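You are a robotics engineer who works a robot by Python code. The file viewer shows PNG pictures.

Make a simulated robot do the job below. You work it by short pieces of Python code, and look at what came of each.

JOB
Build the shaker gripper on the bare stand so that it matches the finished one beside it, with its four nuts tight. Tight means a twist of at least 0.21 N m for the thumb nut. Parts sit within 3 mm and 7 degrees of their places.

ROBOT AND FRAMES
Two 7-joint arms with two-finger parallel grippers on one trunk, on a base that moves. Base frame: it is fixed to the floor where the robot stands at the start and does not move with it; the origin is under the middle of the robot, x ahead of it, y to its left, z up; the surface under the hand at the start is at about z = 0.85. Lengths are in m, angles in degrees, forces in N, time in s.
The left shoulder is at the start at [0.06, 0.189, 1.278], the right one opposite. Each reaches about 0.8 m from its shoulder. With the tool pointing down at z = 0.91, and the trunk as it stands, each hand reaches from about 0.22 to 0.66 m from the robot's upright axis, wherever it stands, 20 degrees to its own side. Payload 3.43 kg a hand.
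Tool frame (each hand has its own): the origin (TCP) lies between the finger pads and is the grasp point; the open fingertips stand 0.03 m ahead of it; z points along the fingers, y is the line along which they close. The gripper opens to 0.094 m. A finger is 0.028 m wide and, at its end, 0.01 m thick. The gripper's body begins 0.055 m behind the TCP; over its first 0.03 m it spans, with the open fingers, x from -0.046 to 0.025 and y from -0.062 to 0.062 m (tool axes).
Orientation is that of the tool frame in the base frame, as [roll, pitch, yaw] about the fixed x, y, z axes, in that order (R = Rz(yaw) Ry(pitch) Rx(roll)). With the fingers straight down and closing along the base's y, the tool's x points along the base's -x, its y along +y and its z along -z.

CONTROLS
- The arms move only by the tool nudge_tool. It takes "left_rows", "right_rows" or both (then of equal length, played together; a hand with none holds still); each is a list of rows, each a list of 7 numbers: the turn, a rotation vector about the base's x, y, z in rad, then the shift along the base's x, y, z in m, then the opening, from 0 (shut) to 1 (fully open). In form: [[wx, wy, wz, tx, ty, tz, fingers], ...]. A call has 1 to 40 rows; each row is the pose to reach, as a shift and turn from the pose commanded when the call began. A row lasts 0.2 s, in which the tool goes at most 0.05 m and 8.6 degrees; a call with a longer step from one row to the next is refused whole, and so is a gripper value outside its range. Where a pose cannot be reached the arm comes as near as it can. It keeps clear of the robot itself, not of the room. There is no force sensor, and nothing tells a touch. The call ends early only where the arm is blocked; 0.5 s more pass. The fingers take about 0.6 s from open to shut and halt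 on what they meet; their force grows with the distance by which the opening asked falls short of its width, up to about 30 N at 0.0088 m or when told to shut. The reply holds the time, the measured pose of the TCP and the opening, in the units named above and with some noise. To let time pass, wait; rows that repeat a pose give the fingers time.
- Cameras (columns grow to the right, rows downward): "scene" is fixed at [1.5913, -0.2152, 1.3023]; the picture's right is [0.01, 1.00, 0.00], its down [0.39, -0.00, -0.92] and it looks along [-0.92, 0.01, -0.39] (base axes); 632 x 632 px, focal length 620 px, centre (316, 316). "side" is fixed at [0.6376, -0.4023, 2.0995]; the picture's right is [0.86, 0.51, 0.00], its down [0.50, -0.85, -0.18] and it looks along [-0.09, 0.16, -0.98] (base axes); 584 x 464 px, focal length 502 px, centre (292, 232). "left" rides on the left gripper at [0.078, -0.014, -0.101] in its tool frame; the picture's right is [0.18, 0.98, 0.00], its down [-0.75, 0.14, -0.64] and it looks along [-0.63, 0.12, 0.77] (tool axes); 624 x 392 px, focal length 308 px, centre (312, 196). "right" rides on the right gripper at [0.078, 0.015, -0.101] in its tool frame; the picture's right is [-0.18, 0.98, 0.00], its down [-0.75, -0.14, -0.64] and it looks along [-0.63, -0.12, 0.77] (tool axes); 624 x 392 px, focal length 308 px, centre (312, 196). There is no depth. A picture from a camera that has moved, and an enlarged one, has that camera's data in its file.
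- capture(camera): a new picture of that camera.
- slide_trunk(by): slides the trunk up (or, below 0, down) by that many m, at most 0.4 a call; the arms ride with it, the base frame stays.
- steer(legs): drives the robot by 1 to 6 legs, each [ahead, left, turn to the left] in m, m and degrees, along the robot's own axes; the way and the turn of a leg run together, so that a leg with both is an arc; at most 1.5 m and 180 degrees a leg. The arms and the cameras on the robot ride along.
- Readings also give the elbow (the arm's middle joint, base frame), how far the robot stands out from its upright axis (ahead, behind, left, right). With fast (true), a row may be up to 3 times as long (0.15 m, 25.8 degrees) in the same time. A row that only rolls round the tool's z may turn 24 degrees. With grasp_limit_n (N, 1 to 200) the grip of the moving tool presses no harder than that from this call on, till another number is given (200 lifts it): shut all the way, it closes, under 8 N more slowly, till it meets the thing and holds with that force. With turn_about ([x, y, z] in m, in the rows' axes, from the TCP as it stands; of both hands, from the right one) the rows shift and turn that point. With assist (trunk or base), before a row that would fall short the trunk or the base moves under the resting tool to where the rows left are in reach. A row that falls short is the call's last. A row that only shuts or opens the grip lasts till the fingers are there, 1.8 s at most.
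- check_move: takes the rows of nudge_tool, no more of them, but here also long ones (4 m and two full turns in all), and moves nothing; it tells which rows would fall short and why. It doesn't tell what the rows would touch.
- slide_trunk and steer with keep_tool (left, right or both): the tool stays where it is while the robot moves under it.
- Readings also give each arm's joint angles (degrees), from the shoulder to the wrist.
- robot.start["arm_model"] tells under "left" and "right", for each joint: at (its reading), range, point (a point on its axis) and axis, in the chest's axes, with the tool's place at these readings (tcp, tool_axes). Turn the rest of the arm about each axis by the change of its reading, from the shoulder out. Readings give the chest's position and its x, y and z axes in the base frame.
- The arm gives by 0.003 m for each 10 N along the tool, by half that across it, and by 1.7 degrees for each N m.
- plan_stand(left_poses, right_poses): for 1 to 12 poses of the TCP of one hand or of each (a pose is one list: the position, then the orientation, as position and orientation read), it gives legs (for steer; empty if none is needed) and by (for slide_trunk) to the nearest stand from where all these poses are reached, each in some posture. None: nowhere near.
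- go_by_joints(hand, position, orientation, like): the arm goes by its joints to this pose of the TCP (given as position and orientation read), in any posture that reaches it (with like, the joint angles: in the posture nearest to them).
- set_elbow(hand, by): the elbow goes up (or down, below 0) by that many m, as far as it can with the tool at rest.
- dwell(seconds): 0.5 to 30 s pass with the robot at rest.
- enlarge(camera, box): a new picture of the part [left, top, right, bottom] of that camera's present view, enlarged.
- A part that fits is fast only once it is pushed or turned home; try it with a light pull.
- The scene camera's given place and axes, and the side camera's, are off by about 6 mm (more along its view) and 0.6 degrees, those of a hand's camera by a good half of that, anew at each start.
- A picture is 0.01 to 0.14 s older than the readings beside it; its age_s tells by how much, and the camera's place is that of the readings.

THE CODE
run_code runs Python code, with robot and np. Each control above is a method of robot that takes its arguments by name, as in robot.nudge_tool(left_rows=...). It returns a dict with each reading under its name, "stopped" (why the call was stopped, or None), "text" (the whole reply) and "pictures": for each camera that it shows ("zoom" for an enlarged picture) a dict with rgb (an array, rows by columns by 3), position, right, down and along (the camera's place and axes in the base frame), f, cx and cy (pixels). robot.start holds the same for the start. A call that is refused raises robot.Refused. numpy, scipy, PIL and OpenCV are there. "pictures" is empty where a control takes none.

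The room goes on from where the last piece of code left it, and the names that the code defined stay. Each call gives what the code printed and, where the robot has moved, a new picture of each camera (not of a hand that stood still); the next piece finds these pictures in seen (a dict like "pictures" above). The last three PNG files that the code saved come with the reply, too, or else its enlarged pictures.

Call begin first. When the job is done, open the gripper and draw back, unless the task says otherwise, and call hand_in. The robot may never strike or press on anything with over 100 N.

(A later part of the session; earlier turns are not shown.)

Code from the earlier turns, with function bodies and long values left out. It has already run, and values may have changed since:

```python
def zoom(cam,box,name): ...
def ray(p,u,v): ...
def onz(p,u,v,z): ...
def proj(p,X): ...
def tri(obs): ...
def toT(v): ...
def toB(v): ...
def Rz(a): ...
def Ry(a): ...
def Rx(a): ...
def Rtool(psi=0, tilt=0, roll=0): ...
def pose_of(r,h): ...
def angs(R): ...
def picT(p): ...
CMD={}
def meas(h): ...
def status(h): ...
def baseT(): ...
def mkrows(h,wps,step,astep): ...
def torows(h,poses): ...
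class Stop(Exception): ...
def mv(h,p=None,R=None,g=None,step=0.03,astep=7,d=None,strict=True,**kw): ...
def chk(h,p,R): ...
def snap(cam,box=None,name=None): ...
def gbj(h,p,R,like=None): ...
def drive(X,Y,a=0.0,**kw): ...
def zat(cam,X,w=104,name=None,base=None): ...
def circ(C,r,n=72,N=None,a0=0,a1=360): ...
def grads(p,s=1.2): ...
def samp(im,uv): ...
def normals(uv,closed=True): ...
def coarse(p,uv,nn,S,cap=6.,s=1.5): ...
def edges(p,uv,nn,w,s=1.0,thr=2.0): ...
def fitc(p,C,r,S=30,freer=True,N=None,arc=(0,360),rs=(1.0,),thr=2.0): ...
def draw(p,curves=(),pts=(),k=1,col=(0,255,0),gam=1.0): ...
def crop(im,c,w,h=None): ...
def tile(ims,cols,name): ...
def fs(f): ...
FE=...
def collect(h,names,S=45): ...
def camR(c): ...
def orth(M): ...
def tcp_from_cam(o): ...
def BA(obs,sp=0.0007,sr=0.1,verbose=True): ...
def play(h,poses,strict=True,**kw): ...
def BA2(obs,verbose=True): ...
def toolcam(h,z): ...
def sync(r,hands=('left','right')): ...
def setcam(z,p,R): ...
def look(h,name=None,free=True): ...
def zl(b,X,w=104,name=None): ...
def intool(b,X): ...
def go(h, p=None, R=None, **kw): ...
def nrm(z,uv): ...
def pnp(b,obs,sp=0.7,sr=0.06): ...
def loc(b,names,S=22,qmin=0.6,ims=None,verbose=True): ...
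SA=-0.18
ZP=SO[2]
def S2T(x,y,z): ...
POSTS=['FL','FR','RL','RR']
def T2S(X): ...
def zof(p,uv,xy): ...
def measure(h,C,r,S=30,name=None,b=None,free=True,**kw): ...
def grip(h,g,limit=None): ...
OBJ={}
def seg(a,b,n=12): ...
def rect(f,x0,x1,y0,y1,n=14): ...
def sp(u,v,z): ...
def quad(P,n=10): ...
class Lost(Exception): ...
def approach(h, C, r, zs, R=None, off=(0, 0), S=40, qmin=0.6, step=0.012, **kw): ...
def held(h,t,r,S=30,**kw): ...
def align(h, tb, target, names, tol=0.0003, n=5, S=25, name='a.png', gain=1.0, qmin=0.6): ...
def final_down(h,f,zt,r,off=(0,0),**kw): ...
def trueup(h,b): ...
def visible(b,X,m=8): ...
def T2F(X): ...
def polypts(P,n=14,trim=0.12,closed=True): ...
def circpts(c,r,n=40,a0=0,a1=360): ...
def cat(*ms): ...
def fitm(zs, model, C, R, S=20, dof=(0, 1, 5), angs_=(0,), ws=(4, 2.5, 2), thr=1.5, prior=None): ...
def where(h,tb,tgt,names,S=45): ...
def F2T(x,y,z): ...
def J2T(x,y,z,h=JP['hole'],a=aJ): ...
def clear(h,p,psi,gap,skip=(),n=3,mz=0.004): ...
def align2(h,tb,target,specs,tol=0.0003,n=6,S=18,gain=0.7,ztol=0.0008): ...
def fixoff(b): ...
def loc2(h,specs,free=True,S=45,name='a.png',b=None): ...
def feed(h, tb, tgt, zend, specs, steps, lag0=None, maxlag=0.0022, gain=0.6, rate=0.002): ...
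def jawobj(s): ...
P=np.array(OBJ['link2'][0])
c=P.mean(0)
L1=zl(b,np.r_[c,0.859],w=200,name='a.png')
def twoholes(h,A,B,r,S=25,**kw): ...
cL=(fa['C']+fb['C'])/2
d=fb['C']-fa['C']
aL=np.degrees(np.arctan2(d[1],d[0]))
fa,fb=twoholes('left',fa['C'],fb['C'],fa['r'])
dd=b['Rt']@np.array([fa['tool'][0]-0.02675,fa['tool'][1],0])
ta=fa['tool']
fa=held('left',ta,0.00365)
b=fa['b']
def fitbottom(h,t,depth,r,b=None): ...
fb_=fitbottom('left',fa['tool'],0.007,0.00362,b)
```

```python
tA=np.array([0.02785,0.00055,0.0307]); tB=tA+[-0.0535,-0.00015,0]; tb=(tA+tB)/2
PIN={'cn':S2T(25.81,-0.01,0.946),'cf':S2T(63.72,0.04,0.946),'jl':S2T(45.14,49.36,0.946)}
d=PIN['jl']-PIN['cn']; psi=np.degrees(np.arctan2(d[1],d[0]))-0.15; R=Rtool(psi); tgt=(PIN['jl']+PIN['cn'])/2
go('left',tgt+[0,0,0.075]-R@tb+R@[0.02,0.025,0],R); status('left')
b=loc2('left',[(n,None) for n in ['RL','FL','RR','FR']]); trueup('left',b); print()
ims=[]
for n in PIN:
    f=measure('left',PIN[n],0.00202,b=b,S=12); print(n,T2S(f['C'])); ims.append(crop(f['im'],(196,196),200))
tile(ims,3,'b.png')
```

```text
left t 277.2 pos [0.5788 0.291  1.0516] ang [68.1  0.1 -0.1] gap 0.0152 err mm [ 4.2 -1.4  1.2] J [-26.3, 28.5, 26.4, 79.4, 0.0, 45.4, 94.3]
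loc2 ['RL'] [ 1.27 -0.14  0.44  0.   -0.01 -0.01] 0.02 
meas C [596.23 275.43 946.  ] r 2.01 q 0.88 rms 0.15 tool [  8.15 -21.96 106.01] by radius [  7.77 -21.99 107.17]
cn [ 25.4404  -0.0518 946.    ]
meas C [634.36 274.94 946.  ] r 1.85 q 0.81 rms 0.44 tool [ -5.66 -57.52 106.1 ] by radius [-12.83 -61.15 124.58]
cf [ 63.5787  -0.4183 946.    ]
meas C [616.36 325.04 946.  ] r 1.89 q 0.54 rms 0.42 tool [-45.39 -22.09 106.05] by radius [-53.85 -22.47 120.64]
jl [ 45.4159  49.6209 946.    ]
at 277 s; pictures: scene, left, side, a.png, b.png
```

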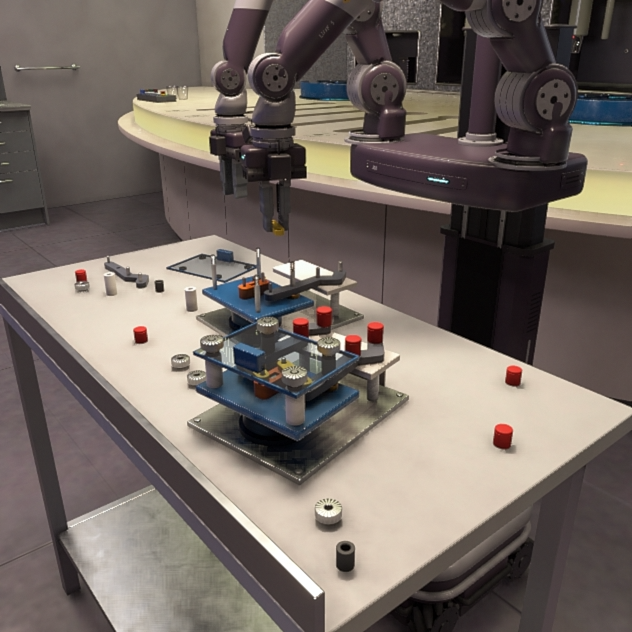

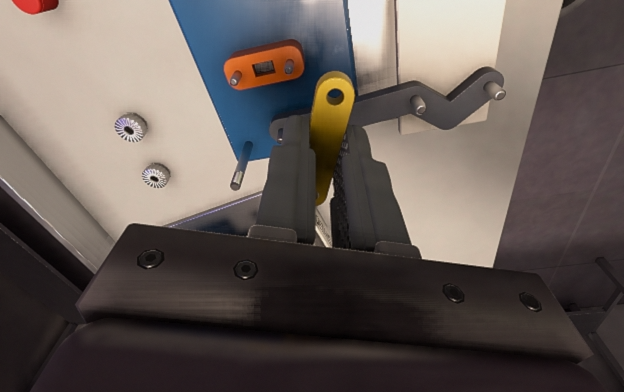

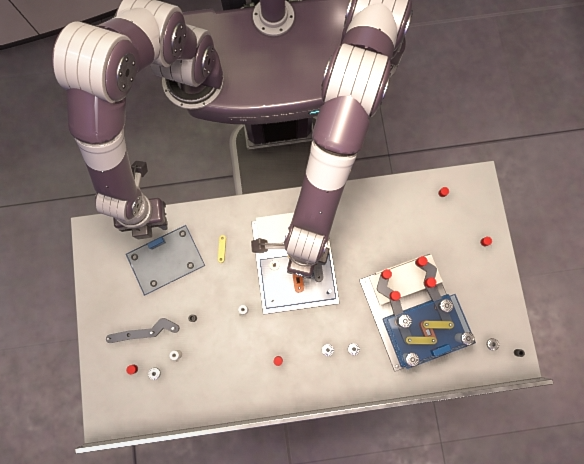

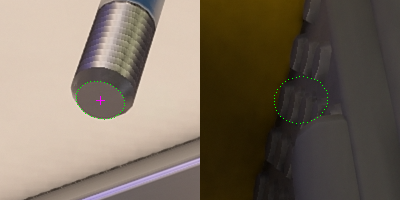

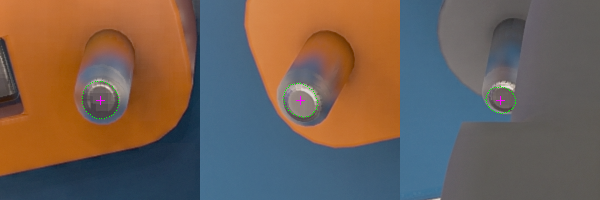

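```python
for n in PIN: FE[n]=[PIN[n],0.002]
FULL=(0,360)
mv('left',tgt+[0,0,0.06]-R@tb,R,step=0.012)
mv('left',tgt+[0,0,0.016]-R@tb,R,step=0.01)
sp_=[('FL',None),('cf',FULL),('cn',FULL),('RL',None)]
def align2(h,tb,target,specs,tol=0.0003,n=6,gain=0.7,ztol=0.0008,S=45):
    for i in range(n):
        b=loc2(h,specs,S=S)
        e=np.asarray(target)-(b['tcp']+b['Rt']@tb); print('  err',np.round(e*1000,2),'ang',np.round(angs(b['Rt']),2))
        if (np.hypot(*e[:2])<tol and abs(e[2])<ztol) or i==n-1: break
        g=1.0 if np.linalg.norm(e)>0.0015 else gain
        mv(h,d=e*[g,g,g if abs(e[2])>0.0005 else 0],step=0.006)
    return b,e
b,e=align2('left',tb,tgt+[0,0,0.016],sp_,n=1)
mv('left',d=[e[0],e[1],e[2]-0.0135],step=0.005)
b,e=align2('left',tb,tgt+[0,0,0.002],sp_)
print('A',(b['tcp']+b['Rt']@tA-PIN['cn'])*1000,'B',(b['tcp']+b['Rt']@tB-PIN['jl'])*1000)
zl(b,PIN['cn'],name='b.png'); snap('scene',[210,230,315,335],'c.png')
```

```text
loc2 ['FL'] [-0.2  -0.    0.04  0.    0.    0.  ] 0.0   err [0.85 0.25 0.41] ang [68.65  0.07 -0.09]
loc2 ['FL'] [-0.9  -0.08  0.11  0.    0.    0.  ] 0.01   err [ 0.91  0.21 -0.33] ang [68.59  0.08  0.02]
loc2 ['FL'] [-0.64  0.14  0.27  0.    0.    0.  ] 0.01   err [ 0.04 -0.32 -0.41] ang [68.59  0.12 -0.02]
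loc2 ['FL'] [-0.6   0.27  0.39  0.    0.    0.  ] 0.01   err [ 0.05 -0.32 -0.45] ang [68.59  0.13 -0.03]
loc2 ['FL'] [-0.5   0.37  0.46  0.    0.   -0.  ] 0.01   err [-0.03 -0.22 -0.49] ang [68.59  0.13 -0.03]
A [-0.0605 -0.0018  2.4242] B [0.125  0.4418 2.5458]
at 282 s; pictures: scene, left, side, a.png, b.png, c.png
```

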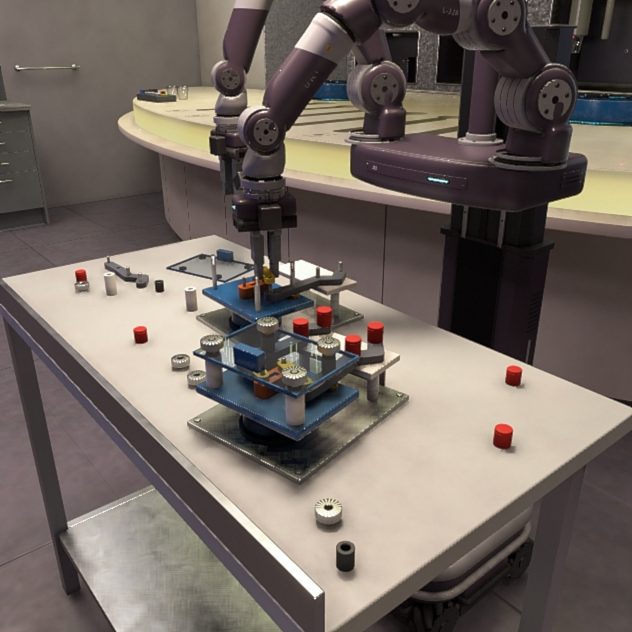

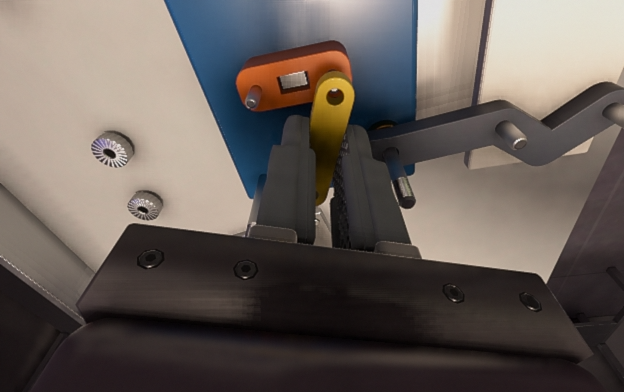

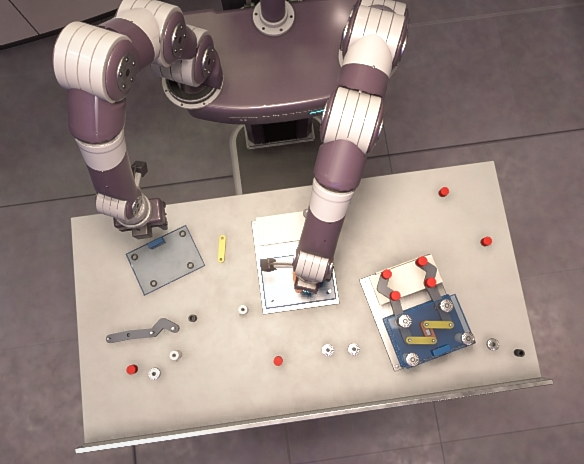

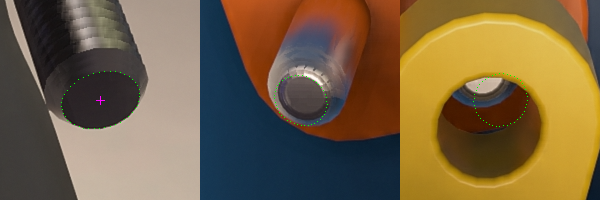

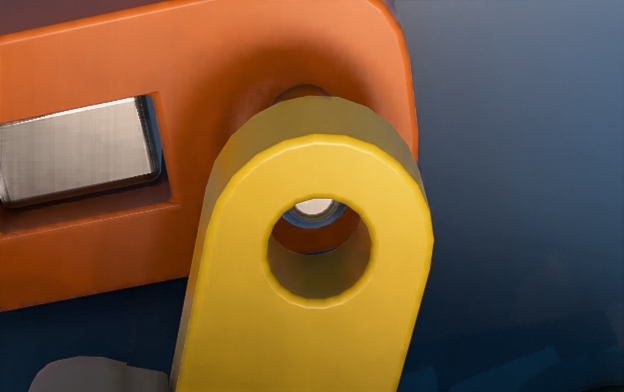

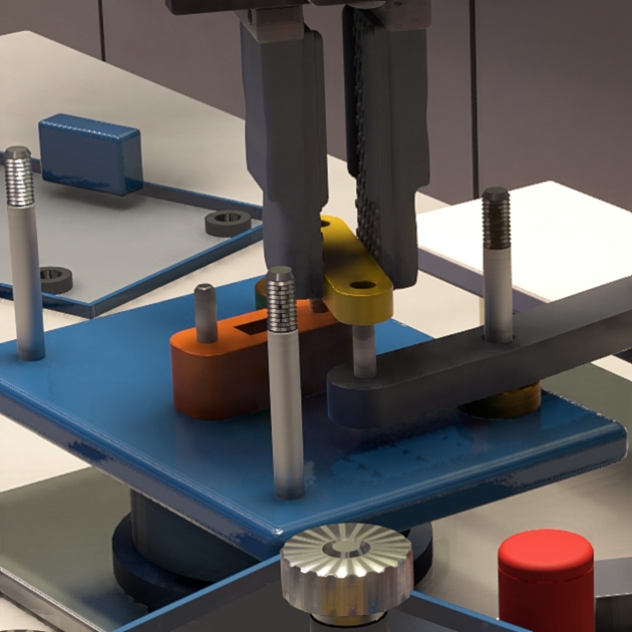

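```python
b,p=feed('left',tb,tgt,0.9315,[('FL',None)],[0.006,0.006,0.006],rate=0.0015,gain=0.4)
zl(b,PIN['cn'],name='b.png'); snap('scene',[210,230,315,335],'c.png')
```

```text
loc2 ['FL'] [-0.17  0.54  0.55  0.    0.   -0.  ] 0.01 loc2 ['FL'] [ 0.61  0.74  0.58  0.    0.   -0.  ] 0.01 rel [-0.68  0.69 -4.35] z 941.7 lag -0.6 [68.58  0.08  0.03]
loc2 ['FL'] [ 0.1   0.62  0.63  0.    0.   -0.  ] 0.01 rel [ 0.36 -1.11 -9.43] z 936.6 lag 0.4 [68.63 -0.02 -0.01]
loc2 ['FL'] [ 0.44  0.48  0.41  0.    0.   -0.  ] 0.01 rel [  0.07  -0.7  -14.4 ] z 931.6 lag 0.5 [68.59  0.01  0.  ]
at 286 s; pictures: scene, left, side, a.png, b.png, c.png
```

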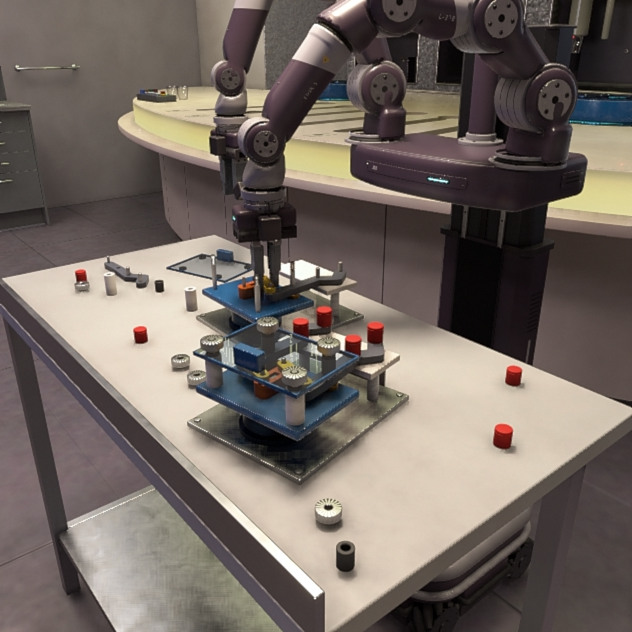

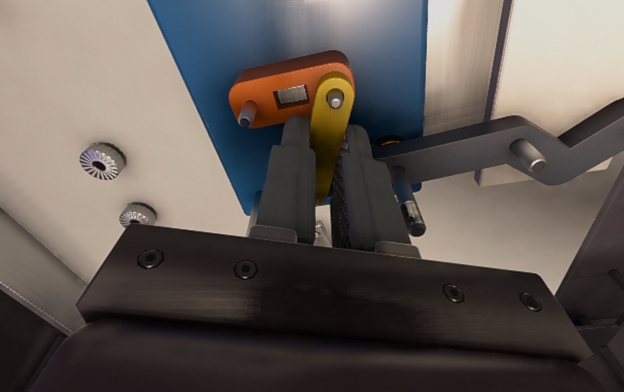

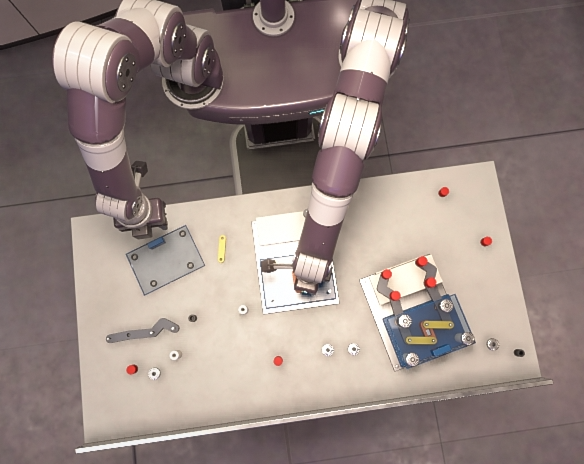

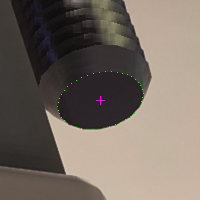

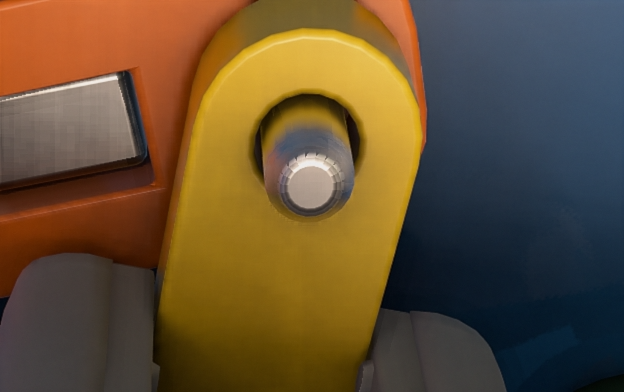

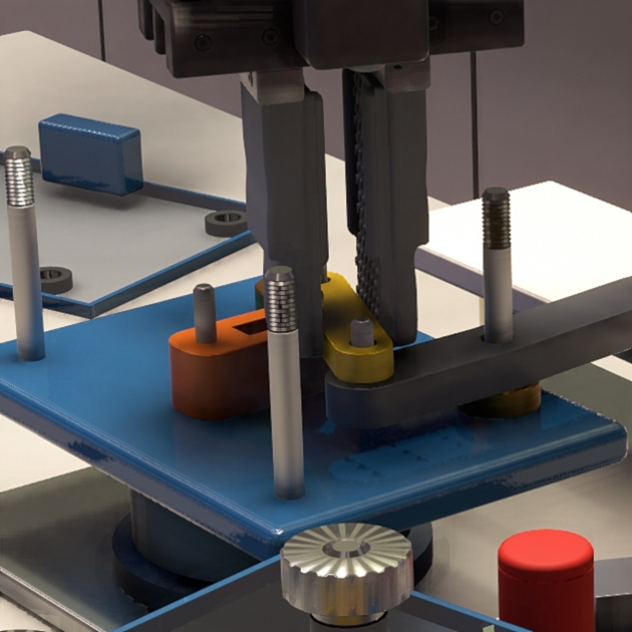

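```python
mv('left',d=[0,0.0004,-0.001],step=0.001)
grip('left',0.245); mv('left',d=[0,0,0.03],step=0.006); mv('left',d=[0,0,0.07],step=0.02)
OBJ.pop('link2'); OBJ['linkL']=(seg(PIN['cn'],PIN['jl'],6),0.008,0.939); OBJ['pinsC']=([PIN[n][:2] for n in PIN],0.003,0.946)
mv('left',[0.48,0.62,1.06],Rtool(0))
mv('right',d=[0,0,0.02])
drive(0.19,0.20)
P=np.array(OBJ['jaw2'][0]); print(P[0],P[11]); c=P[:12].mean(0)
mv('right',[c[0]-0.005,c[1],1.04],Rtool(0),g=0.7); go('right',[c[0]-0.005,c[1],1.01]); status('right')
JA=look('right'); J0=zl(JA,np.r_[c,0.865],w=300,name='a.png')
mv('right',[c[0],c[1]-0.02,1.01],Rtool(97))
JB=look('right'); J1=zl(JB,np.r_[c,0.865],w=300,name='b.png'); status('right')
```

```text
gap 0.0231
base [0.1855 0.204  0.2   ]
[ 0.6887 -0.1926] [ 0.6846 -0.0351]
right t 297.5 pos [ 0.6804 -0.1131  1.0096] ang [ 0.3 -0.1 -0. ] gap 0.0656 err mm [-1.3  0.7 -0.4] J [16.1, 41.8, 9.6, 89.6, 0.1, 39.0, -16.5]
right t 301.3 pos [ 0.6849 -0.1318  1.0096] ang [96.9  0.4  0.1] gap 0.0656 err mm [-1.7  2.  -0.4] J [18.4, 43.0, 10.1, 86.2, 0.5, 40.9, -115.8]
at 301 s; pictures: scene, right, left, side, a.png, b.png
```

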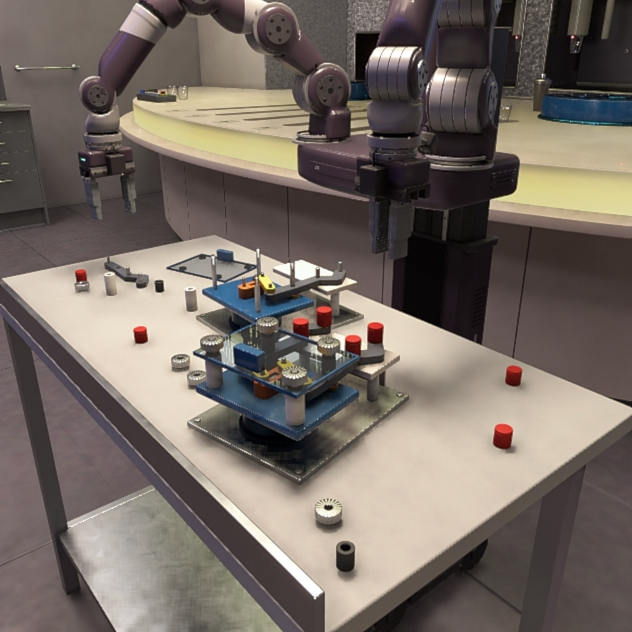

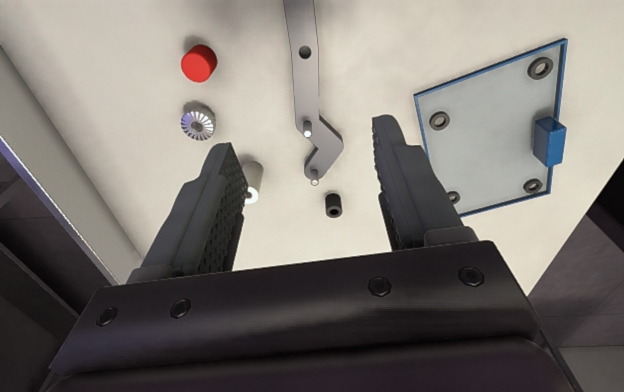

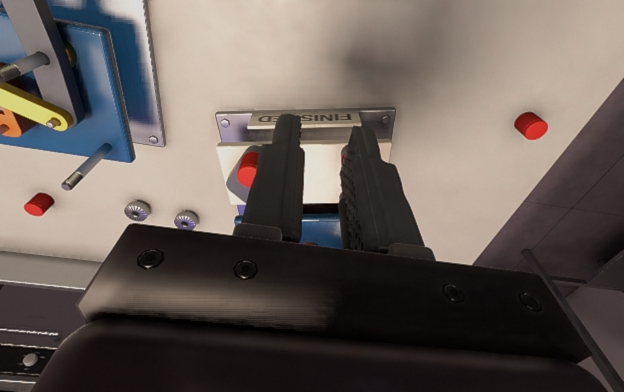

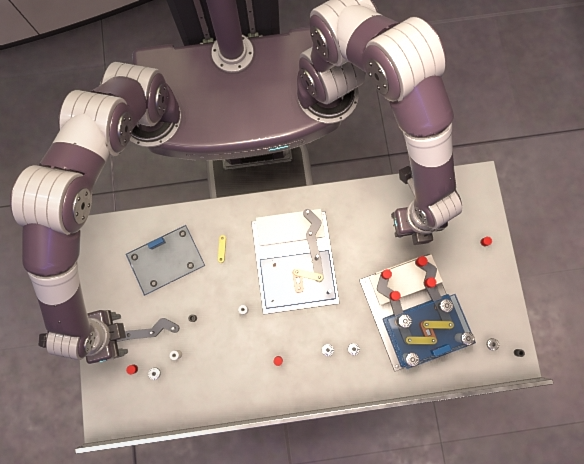

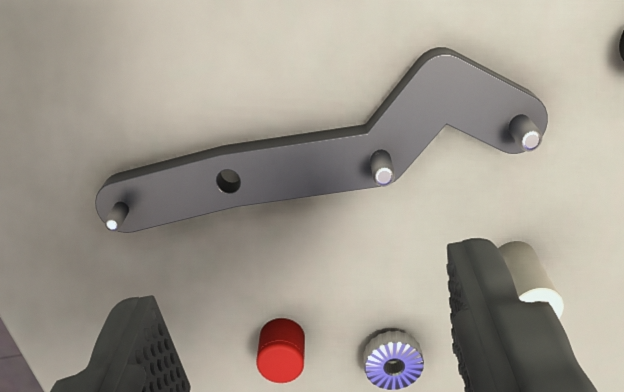

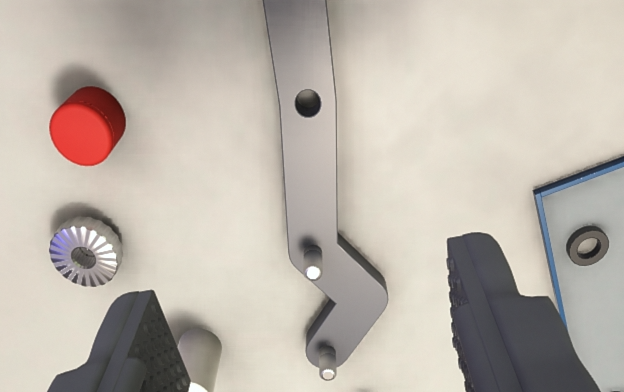

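```python
JP={}
for k_,(a,b_) in dict(hole=((229,181),(308,103)),mid=((384,176),(313,272)),tip=((530,141),(328,374))).items():
    JP[k_],e=tri([(J0,*a),(J1,*b_)]); print(k_,JP[k_]*1000,e)
JP['link']=onz(J0,112,225,0.878)
d=JP['link']-JP['hole']; aJ=np.degrees(np.arctan2(d[1],d[0])); d=JP['hole']-JP['mid']; aM=np.degrees(np.arctan2(d[1],d[0])); print(aJ,aM)
psi=aM+180; G=JP['hole']-d/np.linalg.norm(d[:2])*0.036; G[2]=0.884
print(clear('right',G,psi,0.036,['jaw2']))
go('right',np.r_[G[:2],0.97],Rtool(psi),g=0.38); go('right',np.r_[G[:2],0.915],step=0.012)
b=look('right'); fh=measure('right',np.r_[JP['hole'][:2],0.8625],0.0045,b=b,S=30); fm=measure('right',np.r_[JP['mid'][:2],0.8795],0.0025,b=b,S=25)
assert fh['q']>0.55 and fm['q']>0.5
da=np.degrees(np.arctan2(fh['tool'][1]-fm['tool'][1],fh['tool'][0]-fm['tool'][0])); print('yaw err',da)
dd=b['Rt']@np.array([fh['tool'][0]-0.036,(fh['tool'][1]*0.39+fm['tool'][1]*0.61)-0.0002,0])
mv('right',d=[dd[0],dd[1],-(fh['tool'][2]-0.0215)],R=Rz(-da)@CMD['right'][1],step=0.005); status('right')
fh=measure('right',fh['C'],0.0045,S=25); tile([fh['im'],fm['im']],2,'a.png')
```

```text
hole [ 685.2146 -147.182   860.5223] [array([-0.1, -0.1]), array([-0.1,  0.1])]
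mid [687.9612 -87.7022 878.164 ] [array([-0.2, -0.2]), array([-0.2,  0.2])]
tip [685.0744 -35.9088 879.0313] [array([0., 0.]), array([ 0., -0.])]
-87.25172893130234 -92.6439055875065
[(36.5, 'red4', 'fin-'), (41.6, 'red4', 'tip-'), (52.3, 'nut4', 'tip-')]
meas C [ 685.4  -148.48  862.5 ] r 4.63 q 0.73 rms 0.48 tool [37.51 -0.82 52.18] by radius [38.72 -0.27 47.8 ]
meas C [688.14 -88.89 879.5 ] r 2.73 q 0.69 rms 0.51 tool [-22.2   -0.65  35.4 ] by radius [-13.44   0.99  23.7 ]
yaw err -0.16236639299016067
right t 305.7 pos [ 0.6863 -0.114   0.8854] ang [87.2  0.3  0.1] gap 0.0361 err mm [-2.7 -0.   0.7] J [15.9, 57.6, 15.1, 79.0, 0.3, 28.3, -103.5]
meas C [ 685.03 -147.98  862.5 ] r 4.50 q 0.82 rms 0.41 tool [35.31  0.15 21.71] by radius [35.31  0.15 21.71]
at 306 s; pictures: scene, right, side, a.png
```

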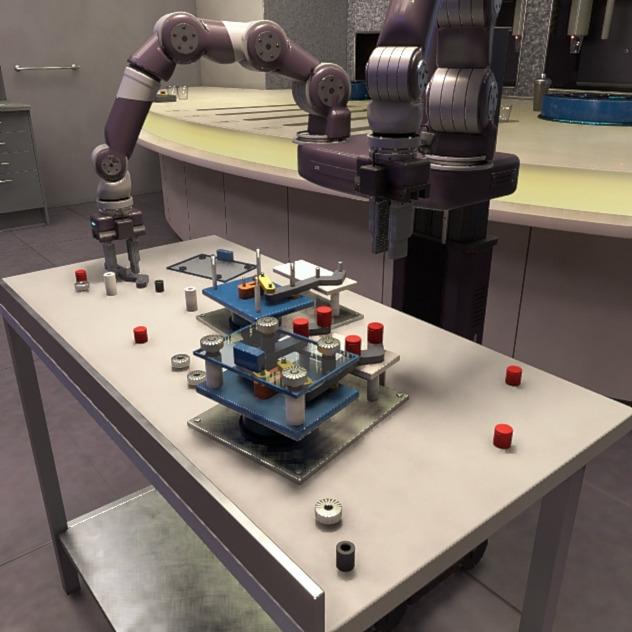

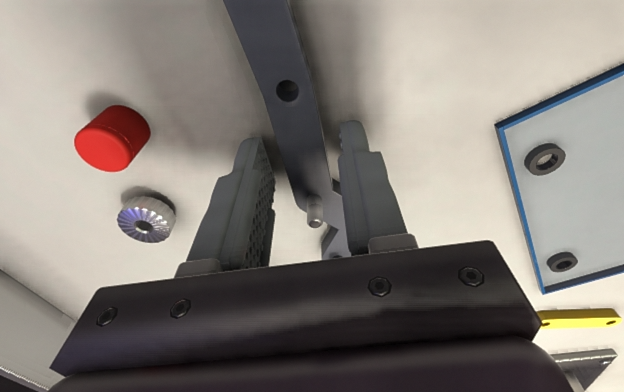

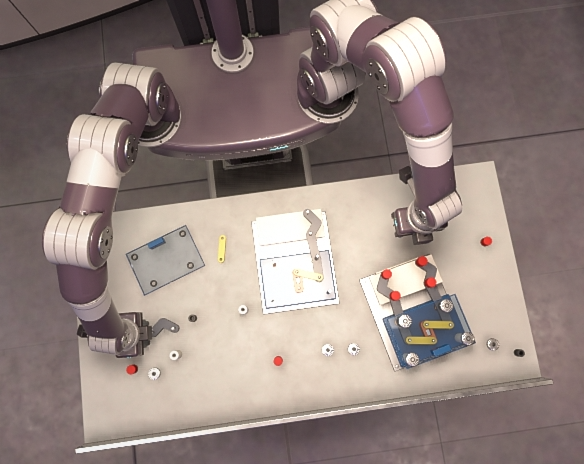

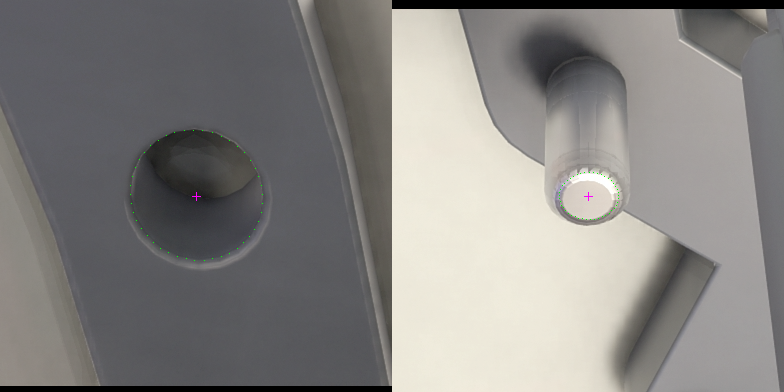

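```python
grip('right',0.0,limit=30)
fh=measure('right',fh['C'],0.0045,free=False); th=fh['tool']
mv('right',d=[0,0,0.02],step=0.006); mv('right',d=[0,0,0.145],step=0.02)
fh=held('right',th,0.0045); b=fh['b']; fb_=fitbottom('right',fh['tool'],0.011,0.00447,b)
fm=measure('right',b['tcp']+b['Rt']@[-0.0237,0,0.0048],0.0025,b=b,S=25)
tile([fh['im'],fb_['im'],fm['im']],3,'b.png')
th=(fh['tool']+fb_['tool']-[0,0,0.011])/2; tb=th+[0,0,0.0115]; tgt=FE['FR'][0]; print(tb)
OBJ.pop('jaw2')
R=Rtool(SA-5.7+180)
go('right',tgt+[0,0,0.045]-R@tb,R); status('right')
sp_=[('FL',None),('FR',(90,250)),('RL',None)]
b=loc2('right',[('FL',None)]); trueup('right',b)
mv('right',tgt+[0,0,0.012]-R@tb,R,step=0.01)
b,e=align2('right',tb,tgt+[0,0,0.012],[('FL',None)],n=1)
mv('right',d=[e[0],e[1],-0.009+e[2]],step=0.005)
b,e=align2('right',tb,tgt+[0,0,0.0015],sp_,n=1); zl(b,tgt,name='c.png')
```

```text
gap 0.0203
meas C [ 684.49 -148.2   862.5 ] r 4.53 q 0.71 rms 0.48 tool [34.84  0.29 22.41] by radius [35.13  0.41 21.61]
meas C [ 684.52 -147.05 1026.33] r 4.47 q 1.00 rms 0.34 tool [34.98  0.32 22.41] by radius [34.67  0.2  23.26]
bottom C [ 684.51 -146.98 1015.33] r 4.47 q 1.00 rms 0.23 [34.9449  0.2873 33.409 ]
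meas C [ 687.16  -87.66 1044.14] r 2.51 q 0.57 rms 0.44 tool [-24.53   0.1    4.8 ] by radius [-24.29   0.15   4.55]
[0.035  0.0003 0.0339]
right t 313.1 pos [0.5353 0.2317 1.0511] ang [174.1   0.3  -0.3] gap 0.0203 err mm [-2.8  3.8 -1.8] J [-37.2, 20.8, 18.2, 107.5, 0.7, 33.5, -137.5]
loc2 ['FL'] [ 0.89  1.34  0.59  0.01 -0.01 -0.  ] 0.02 loc2 ['FL'] [-0.72 -0.13  0.09  0.    0.    0.  ] 0.01   err [0.89 0.62 0.16] ang [174.04   0.03   0.08]
loc2 ['FL', 'FR'] [-0.57  0.08 -0.39 -0.01  0.   -0.02] 0.04   err [-0.21  0.52 -1.2 ] ang [174.05  -0.06   0.12]
at 316 s; pictures: scene, right, side, b.png, a.png, c.png
```

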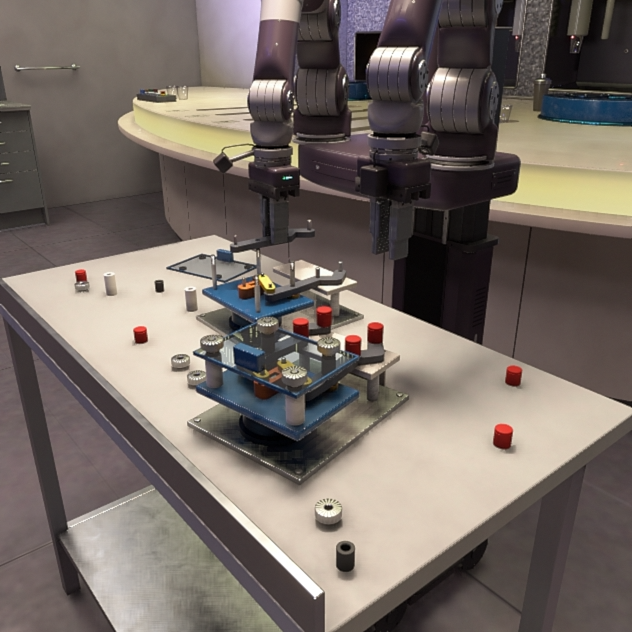

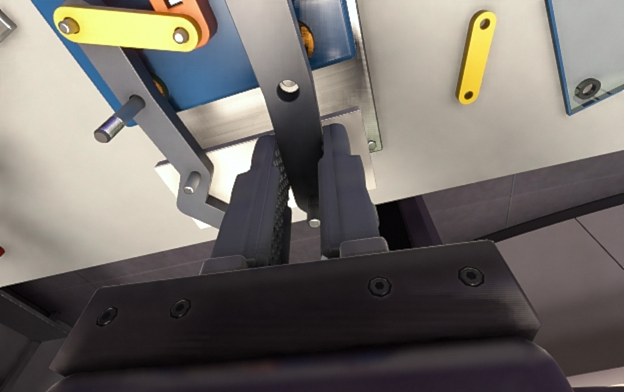

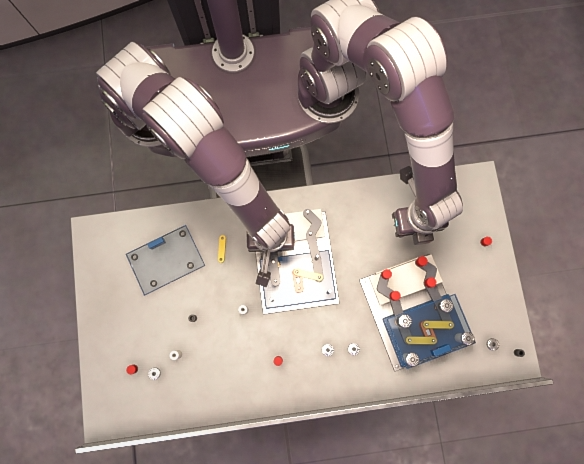

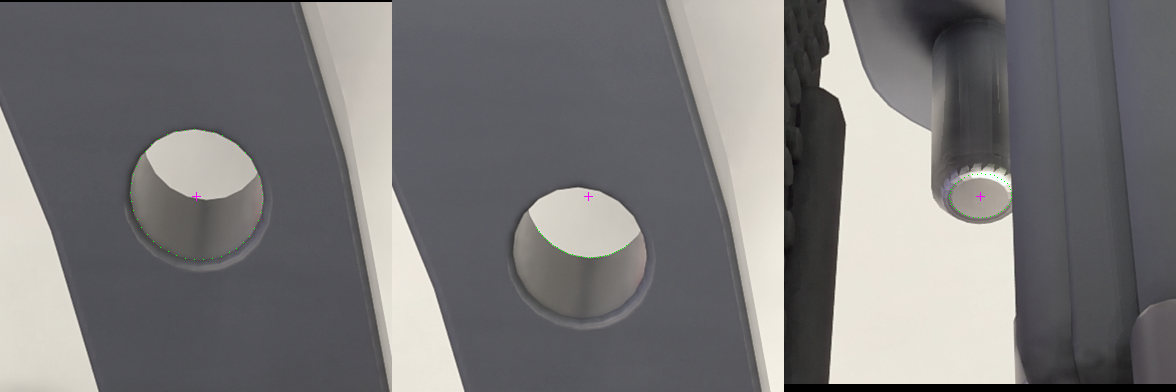

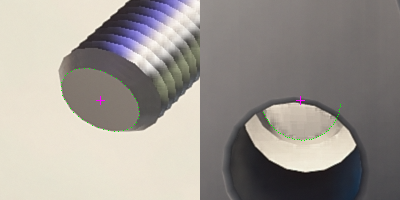

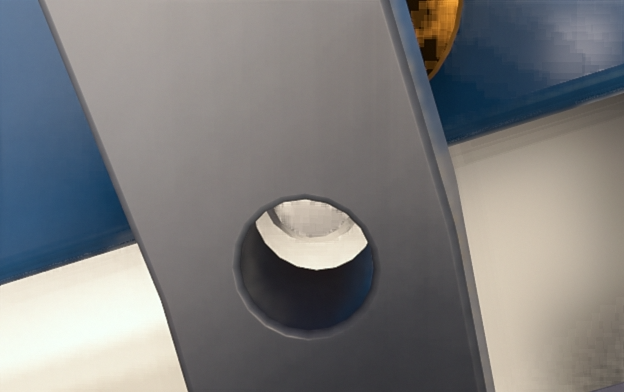

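```python
sp_=[('FL',None),('FR',(115,240))]
b,e=align2('right',tb,tgt+[0,0,0.001],sp_,tol=0.0003)
assert np.hypot(*e[:2])<0.0006
b,p=feed('right',tb,tgt,0.9205,sp_,[0.002,0.002,0.003],rate=0.001)
assert p[2]<ZP-0.004
b,p=feed('right',tb,tgt,0.9205,[('FR',None),('FL',None)],[0.008,0.006,0.01,0.014,0.012])
snap('scene',[190,215,330,355],'c.png')
```

```text
loc2 ['FL', 'FR'] [-0.17  0.45 -0.15 -0.01  0.   -0.03] 0.05   err [-0.19  0.5  -1.66] ang [174.05  -0.06   0.11]
loc2 ['FL'] [-0.1   0.18  0.19  0.   -0.    0.  ] 0.0   err [ 0.19 -0.23 -0.51] ang [174.04  -0.04   0.11]
loc2 ['FL'] [ 0.43  0.49  0.3   0.   -0.   -0.  ] 0.01   err [-0.84 -0.14 -0.45] ang [174.04  -0.02   0.13]
loc2 ['FL', 'FR'] [ 0.12 -0.18  0.26 -0.01 -0.   -0.03] 0.04   err [ 0.19  0.25 -0.05] ang [174.05  -0.02   0.11]
loc2 ['FL', 'FR'] [-0.21 -0.63 -0.02 -0.01  0.   -0.03] 0.05   err [0.28 0.62 0.03] ang [174.04  -0.03   0.11]
loc2 ['FL', 'FR'] [-0.18 -0.49  0.05 -0.01  0.   -0.03] 0.05   err [0.23 0.52 0.  ] ang [174.03  -0.03   0.11]
loc2 ['FL', 'FR'] [-0.23 -0.76  0.07 -0.01  0.   -0.04] 0.05 loc2 ['FL'] [ 0.24  0.32  0.21  0.   -0.   -0.  ] 0.0 rel [-0.04  0.43 -1.06] z 972.3 lag -0.1 [174.09  -0.04   0.06]
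loc2 ['FL', 'FR'] [-0.34  0.04 -0.94 -0.    0.    0.02] 0.02 rel [-0.35  0.27 -2.22] z 971.1 lag 0.7 [174.05  -0.11   0.12]
loc2 ['FL', 'FR'] [ 0.01  0.51  0.11 -0.01 -0.   -0.05] 0.07 rel [ 0.39  0.03 -5.92] z 967.4 lag 0.1 [174.09  -0.03   0.15]
loc2 ['FR', 'FL'] [-0.06  0.54  0.14 -0.02 -0.   -0.09] 0.11 loc2 ['FR', 'FL'] [ 0.96  1.11  0.11 -0.02 -0.   -0.05] 0.07 rel [  0.45   0.12 -14.3 ] z 959.1 lag -0.4 [174.04   0.     0.14]
loc2 ['FR', 'FL'] [ 0.96  0.37 -0.67 -0.03  0.   -0.09] 0.12 rel [ -0.29   0.23 -20.18] z 953.2 lag -0.3 [173.95  -0.12   0.07]
loc2 ['FR', 'FL'] [-0.23  0.25 -0.07 -0.    0.    0.  ] 0.0 rel [ -0.18  -0.49 -29.18] z 944.2 lag 0.7 [174.13  -0.09   0.12]
loc2 ['FR', 'FL'] [ 0.18  0.57  0.16 -0.02 -0.   -0.04] 0.06 rel [  0.06  -0.61 -43.19] z 930.2 lag 0.7 [174.02  -0.     0.11]
loc2 ['FR', 'FL'] [-0.24  0.48 -0.18 -0.02  0.   -0.02] 0.03 rel [  0.18   0.38 -53.25] z 920.1 lag 0.3 [174.04  -0.02   0.14]
at 328 s; pictures: scene, right, side, a.png, c.png
```

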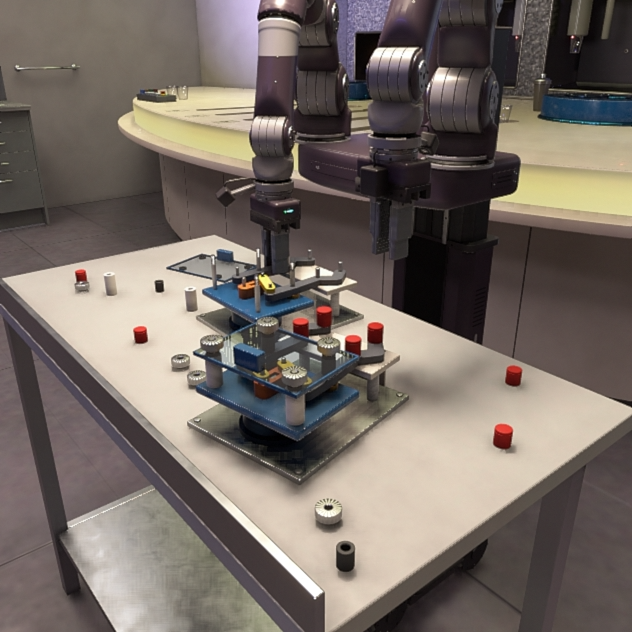

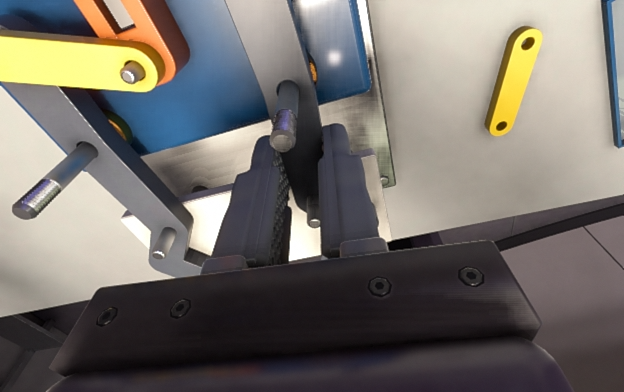

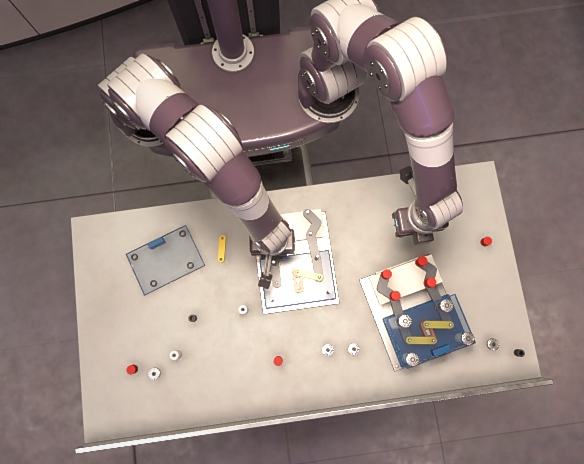

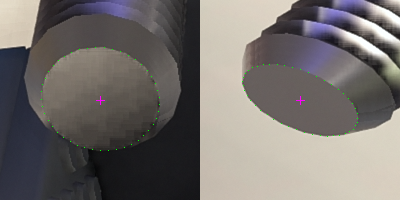

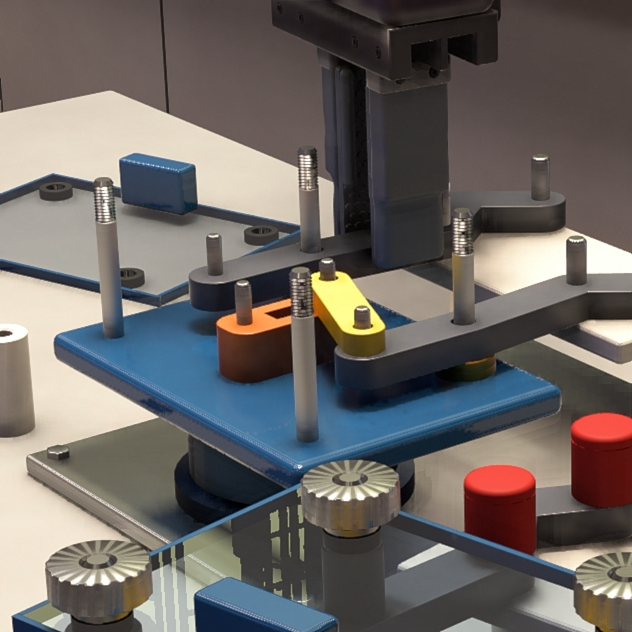

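```python
mv('right',d=[0,-0.0002,-0.0018],step=0.001)
grip('right',0.32); mv('right',d=[0,0,0.03],step=0.006); mv('right',d=[0,0,0.06],step=0.02)
OBJ['jawR']=jawobj(-1); OBJ['pinsR']=([S2T(x,-y,0)[:2] for x,y in[(45,50),(-58.7,44.2),(-111,44)]],0.004,0.948)
mv('right',S2T(25,-20,1.045),Rtool(0),g=1.0)
b=loc2('right',[(n,None) for n in POSTS]); print(); trueup('right',b)
def pinfit(b,C,rp=0.003,L=0.006):
    z=zl(b,C); f=fitc(z,C,0.002,S=22,rs=(0.95,1,1.05))
    v=f['C']-b['position']; a=np.degrees(np.arctan2(v[1],v[0])); im=crop(draw(z,[f['curve']],[f['uv']],k=2,gam=0.7),f['uv']*2,260)
    print(fs(f),'S',T2S(f['C'])); return f,im
ims=[];PF={}
for n,(x,y) in dict(cn=(26,0),cf=(64,0),jr=(45,-50)).items():
    PF[n],im=pinfit(b,S2T(x,y,0.946)); ims.append(im)
tile(ims,3,'b.png')
```

```text
gap 0.0304
loc2 ['FL', 'FR', 'RR'] [-0.35  0.47 -0.21  0.05  0.03 -0.13] 0.15 
C [597.04 275.06 946.  ] r 2.00 q 0.91 rms 0.29 S [ 26.2552  -0.4138 946.    ]
C [634.93 275.35 946.  ] r 2.10 q 0.96 rms 0.37 S [ 64.1464  -0.0036 946.    ]
C [615.13 224.93 946.  ] r 1.71 q 0.89 rms 0.44 S [ 44.5018 -50.486  946.    ]
at 338 s; pictures: scene, right, side, a.png, b.png
```

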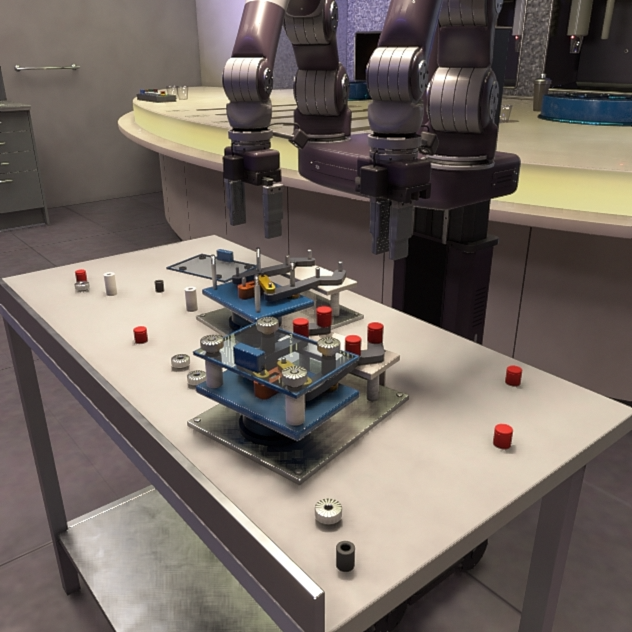

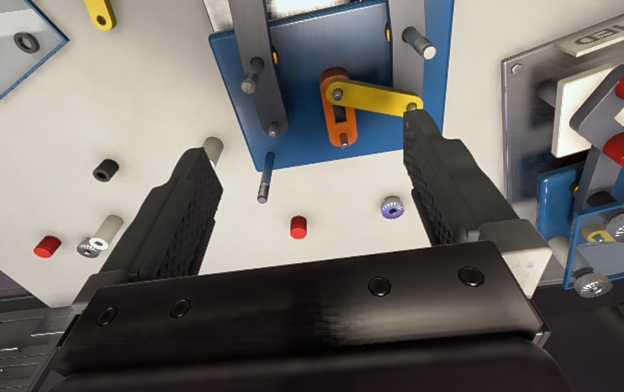

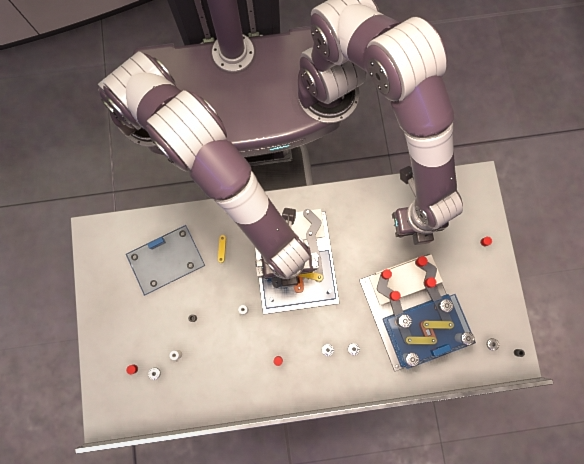

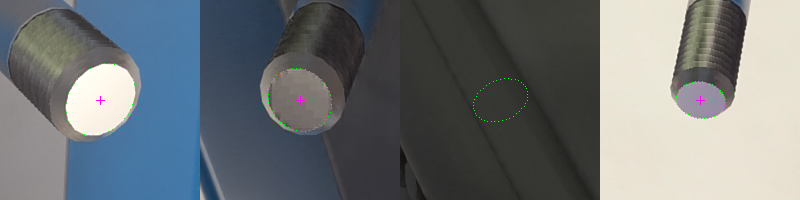

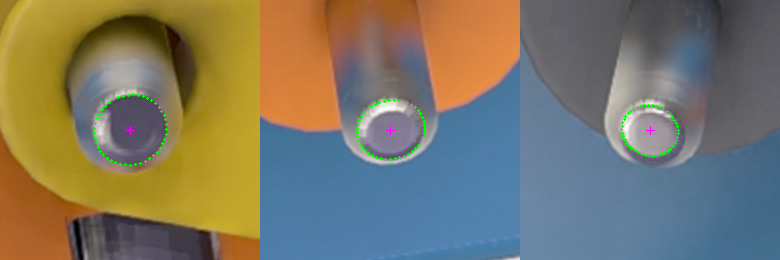

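```python
PIN['cn'],PIN['cf'],PIN['jr']=PF['cn']['C'],PF['cf']['C'],PF['jr']['C']
P=np.array(OBJ['link1'][0]); c=P.mean(0); d=P[-1]-P[0]; aL=np.degrees(np.arctan2(d[1],d[0])); print(c,aL,clear('right',np.r_[c,0.8825],aL,0.03,['link1']))
mv('right',np.r_[c,1.04],Rtool(aL),g=0.32); go('right',np.r_[c,0.95]); status('right')
u=np.r_[d/np.linalg.norm(d),0]*0.02675
fa,fb=twoholes('right',np.r_[c,0.8585]-u,np.r_[c,0.8585]+u,0.00365,S=70)
assert min(fa['q'],fb['q'])>0.6
cL=(fa['C']+fb['C'])/2; d=fb['C']-fa['C']; aL=np.degrees(np.arctan2(d[1],d[0]))
go('right',np.r_[cL[:2],0.905],Rtool(aL),step=0.012)
fa,fb=twoholes('right',fa['C'],fb['C'],0.00365); status('right')
```

```text
[0.5081 0.1013] -11.676013239308935 [(26.0, 'cover', 'tip-'), (52.4, 'baseplate', 'tip+'), (56.9, 'shelf', 'fin+')]
right t 340.7 pos [0.5092 0.1012 0.9506] ang [-11.7   0.2  -0. ] gap 0.03 err mm [ 1.1 -0.1  0.6] J [-19.0, 22.4, 35.1, 117.0, -2.0, 5.2, 32.7]
meas C [479.64 104.46 858.5 ] r 3.66 q 0.96 rms 0.33 tool [29.2  -2.47 91.66] by radius [29.28 -2.44 91.34]
meas C [532.32  94.27 858.5 ] r 3.70 q 0.96 rms 0.41 tool [-24.45  -1.74  91.83] by radius [-23.12  -1.49  89.38]
len 53.65 heading -10.95
meas C [478.7  104.39 858.5 ] r 3.64 q 0.98 rms 0.36 tool [28.1  -0.06 46.72] by radius [27.95 -0.12 47.15]
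meas C [531.6  94.1 858.5] r 3.73 q 0.81 rms 0.32 tool [-25.79   0.17  46.7 ] by radius [-23.53   0.56  43.54]
len 53.89 heading -11.00
right t 342.0 pos [0.5072 0.0984 0.9055] ang [-11.3  -0.   -0.1] gap 0.03 err mm [ 1.3 -1.1  0.6] J [-18.6, 27.4, 42.3, 109.6, -5.8, 0.7, 35.5]
at 342 s; pictures: scene, right, side, a.png
```

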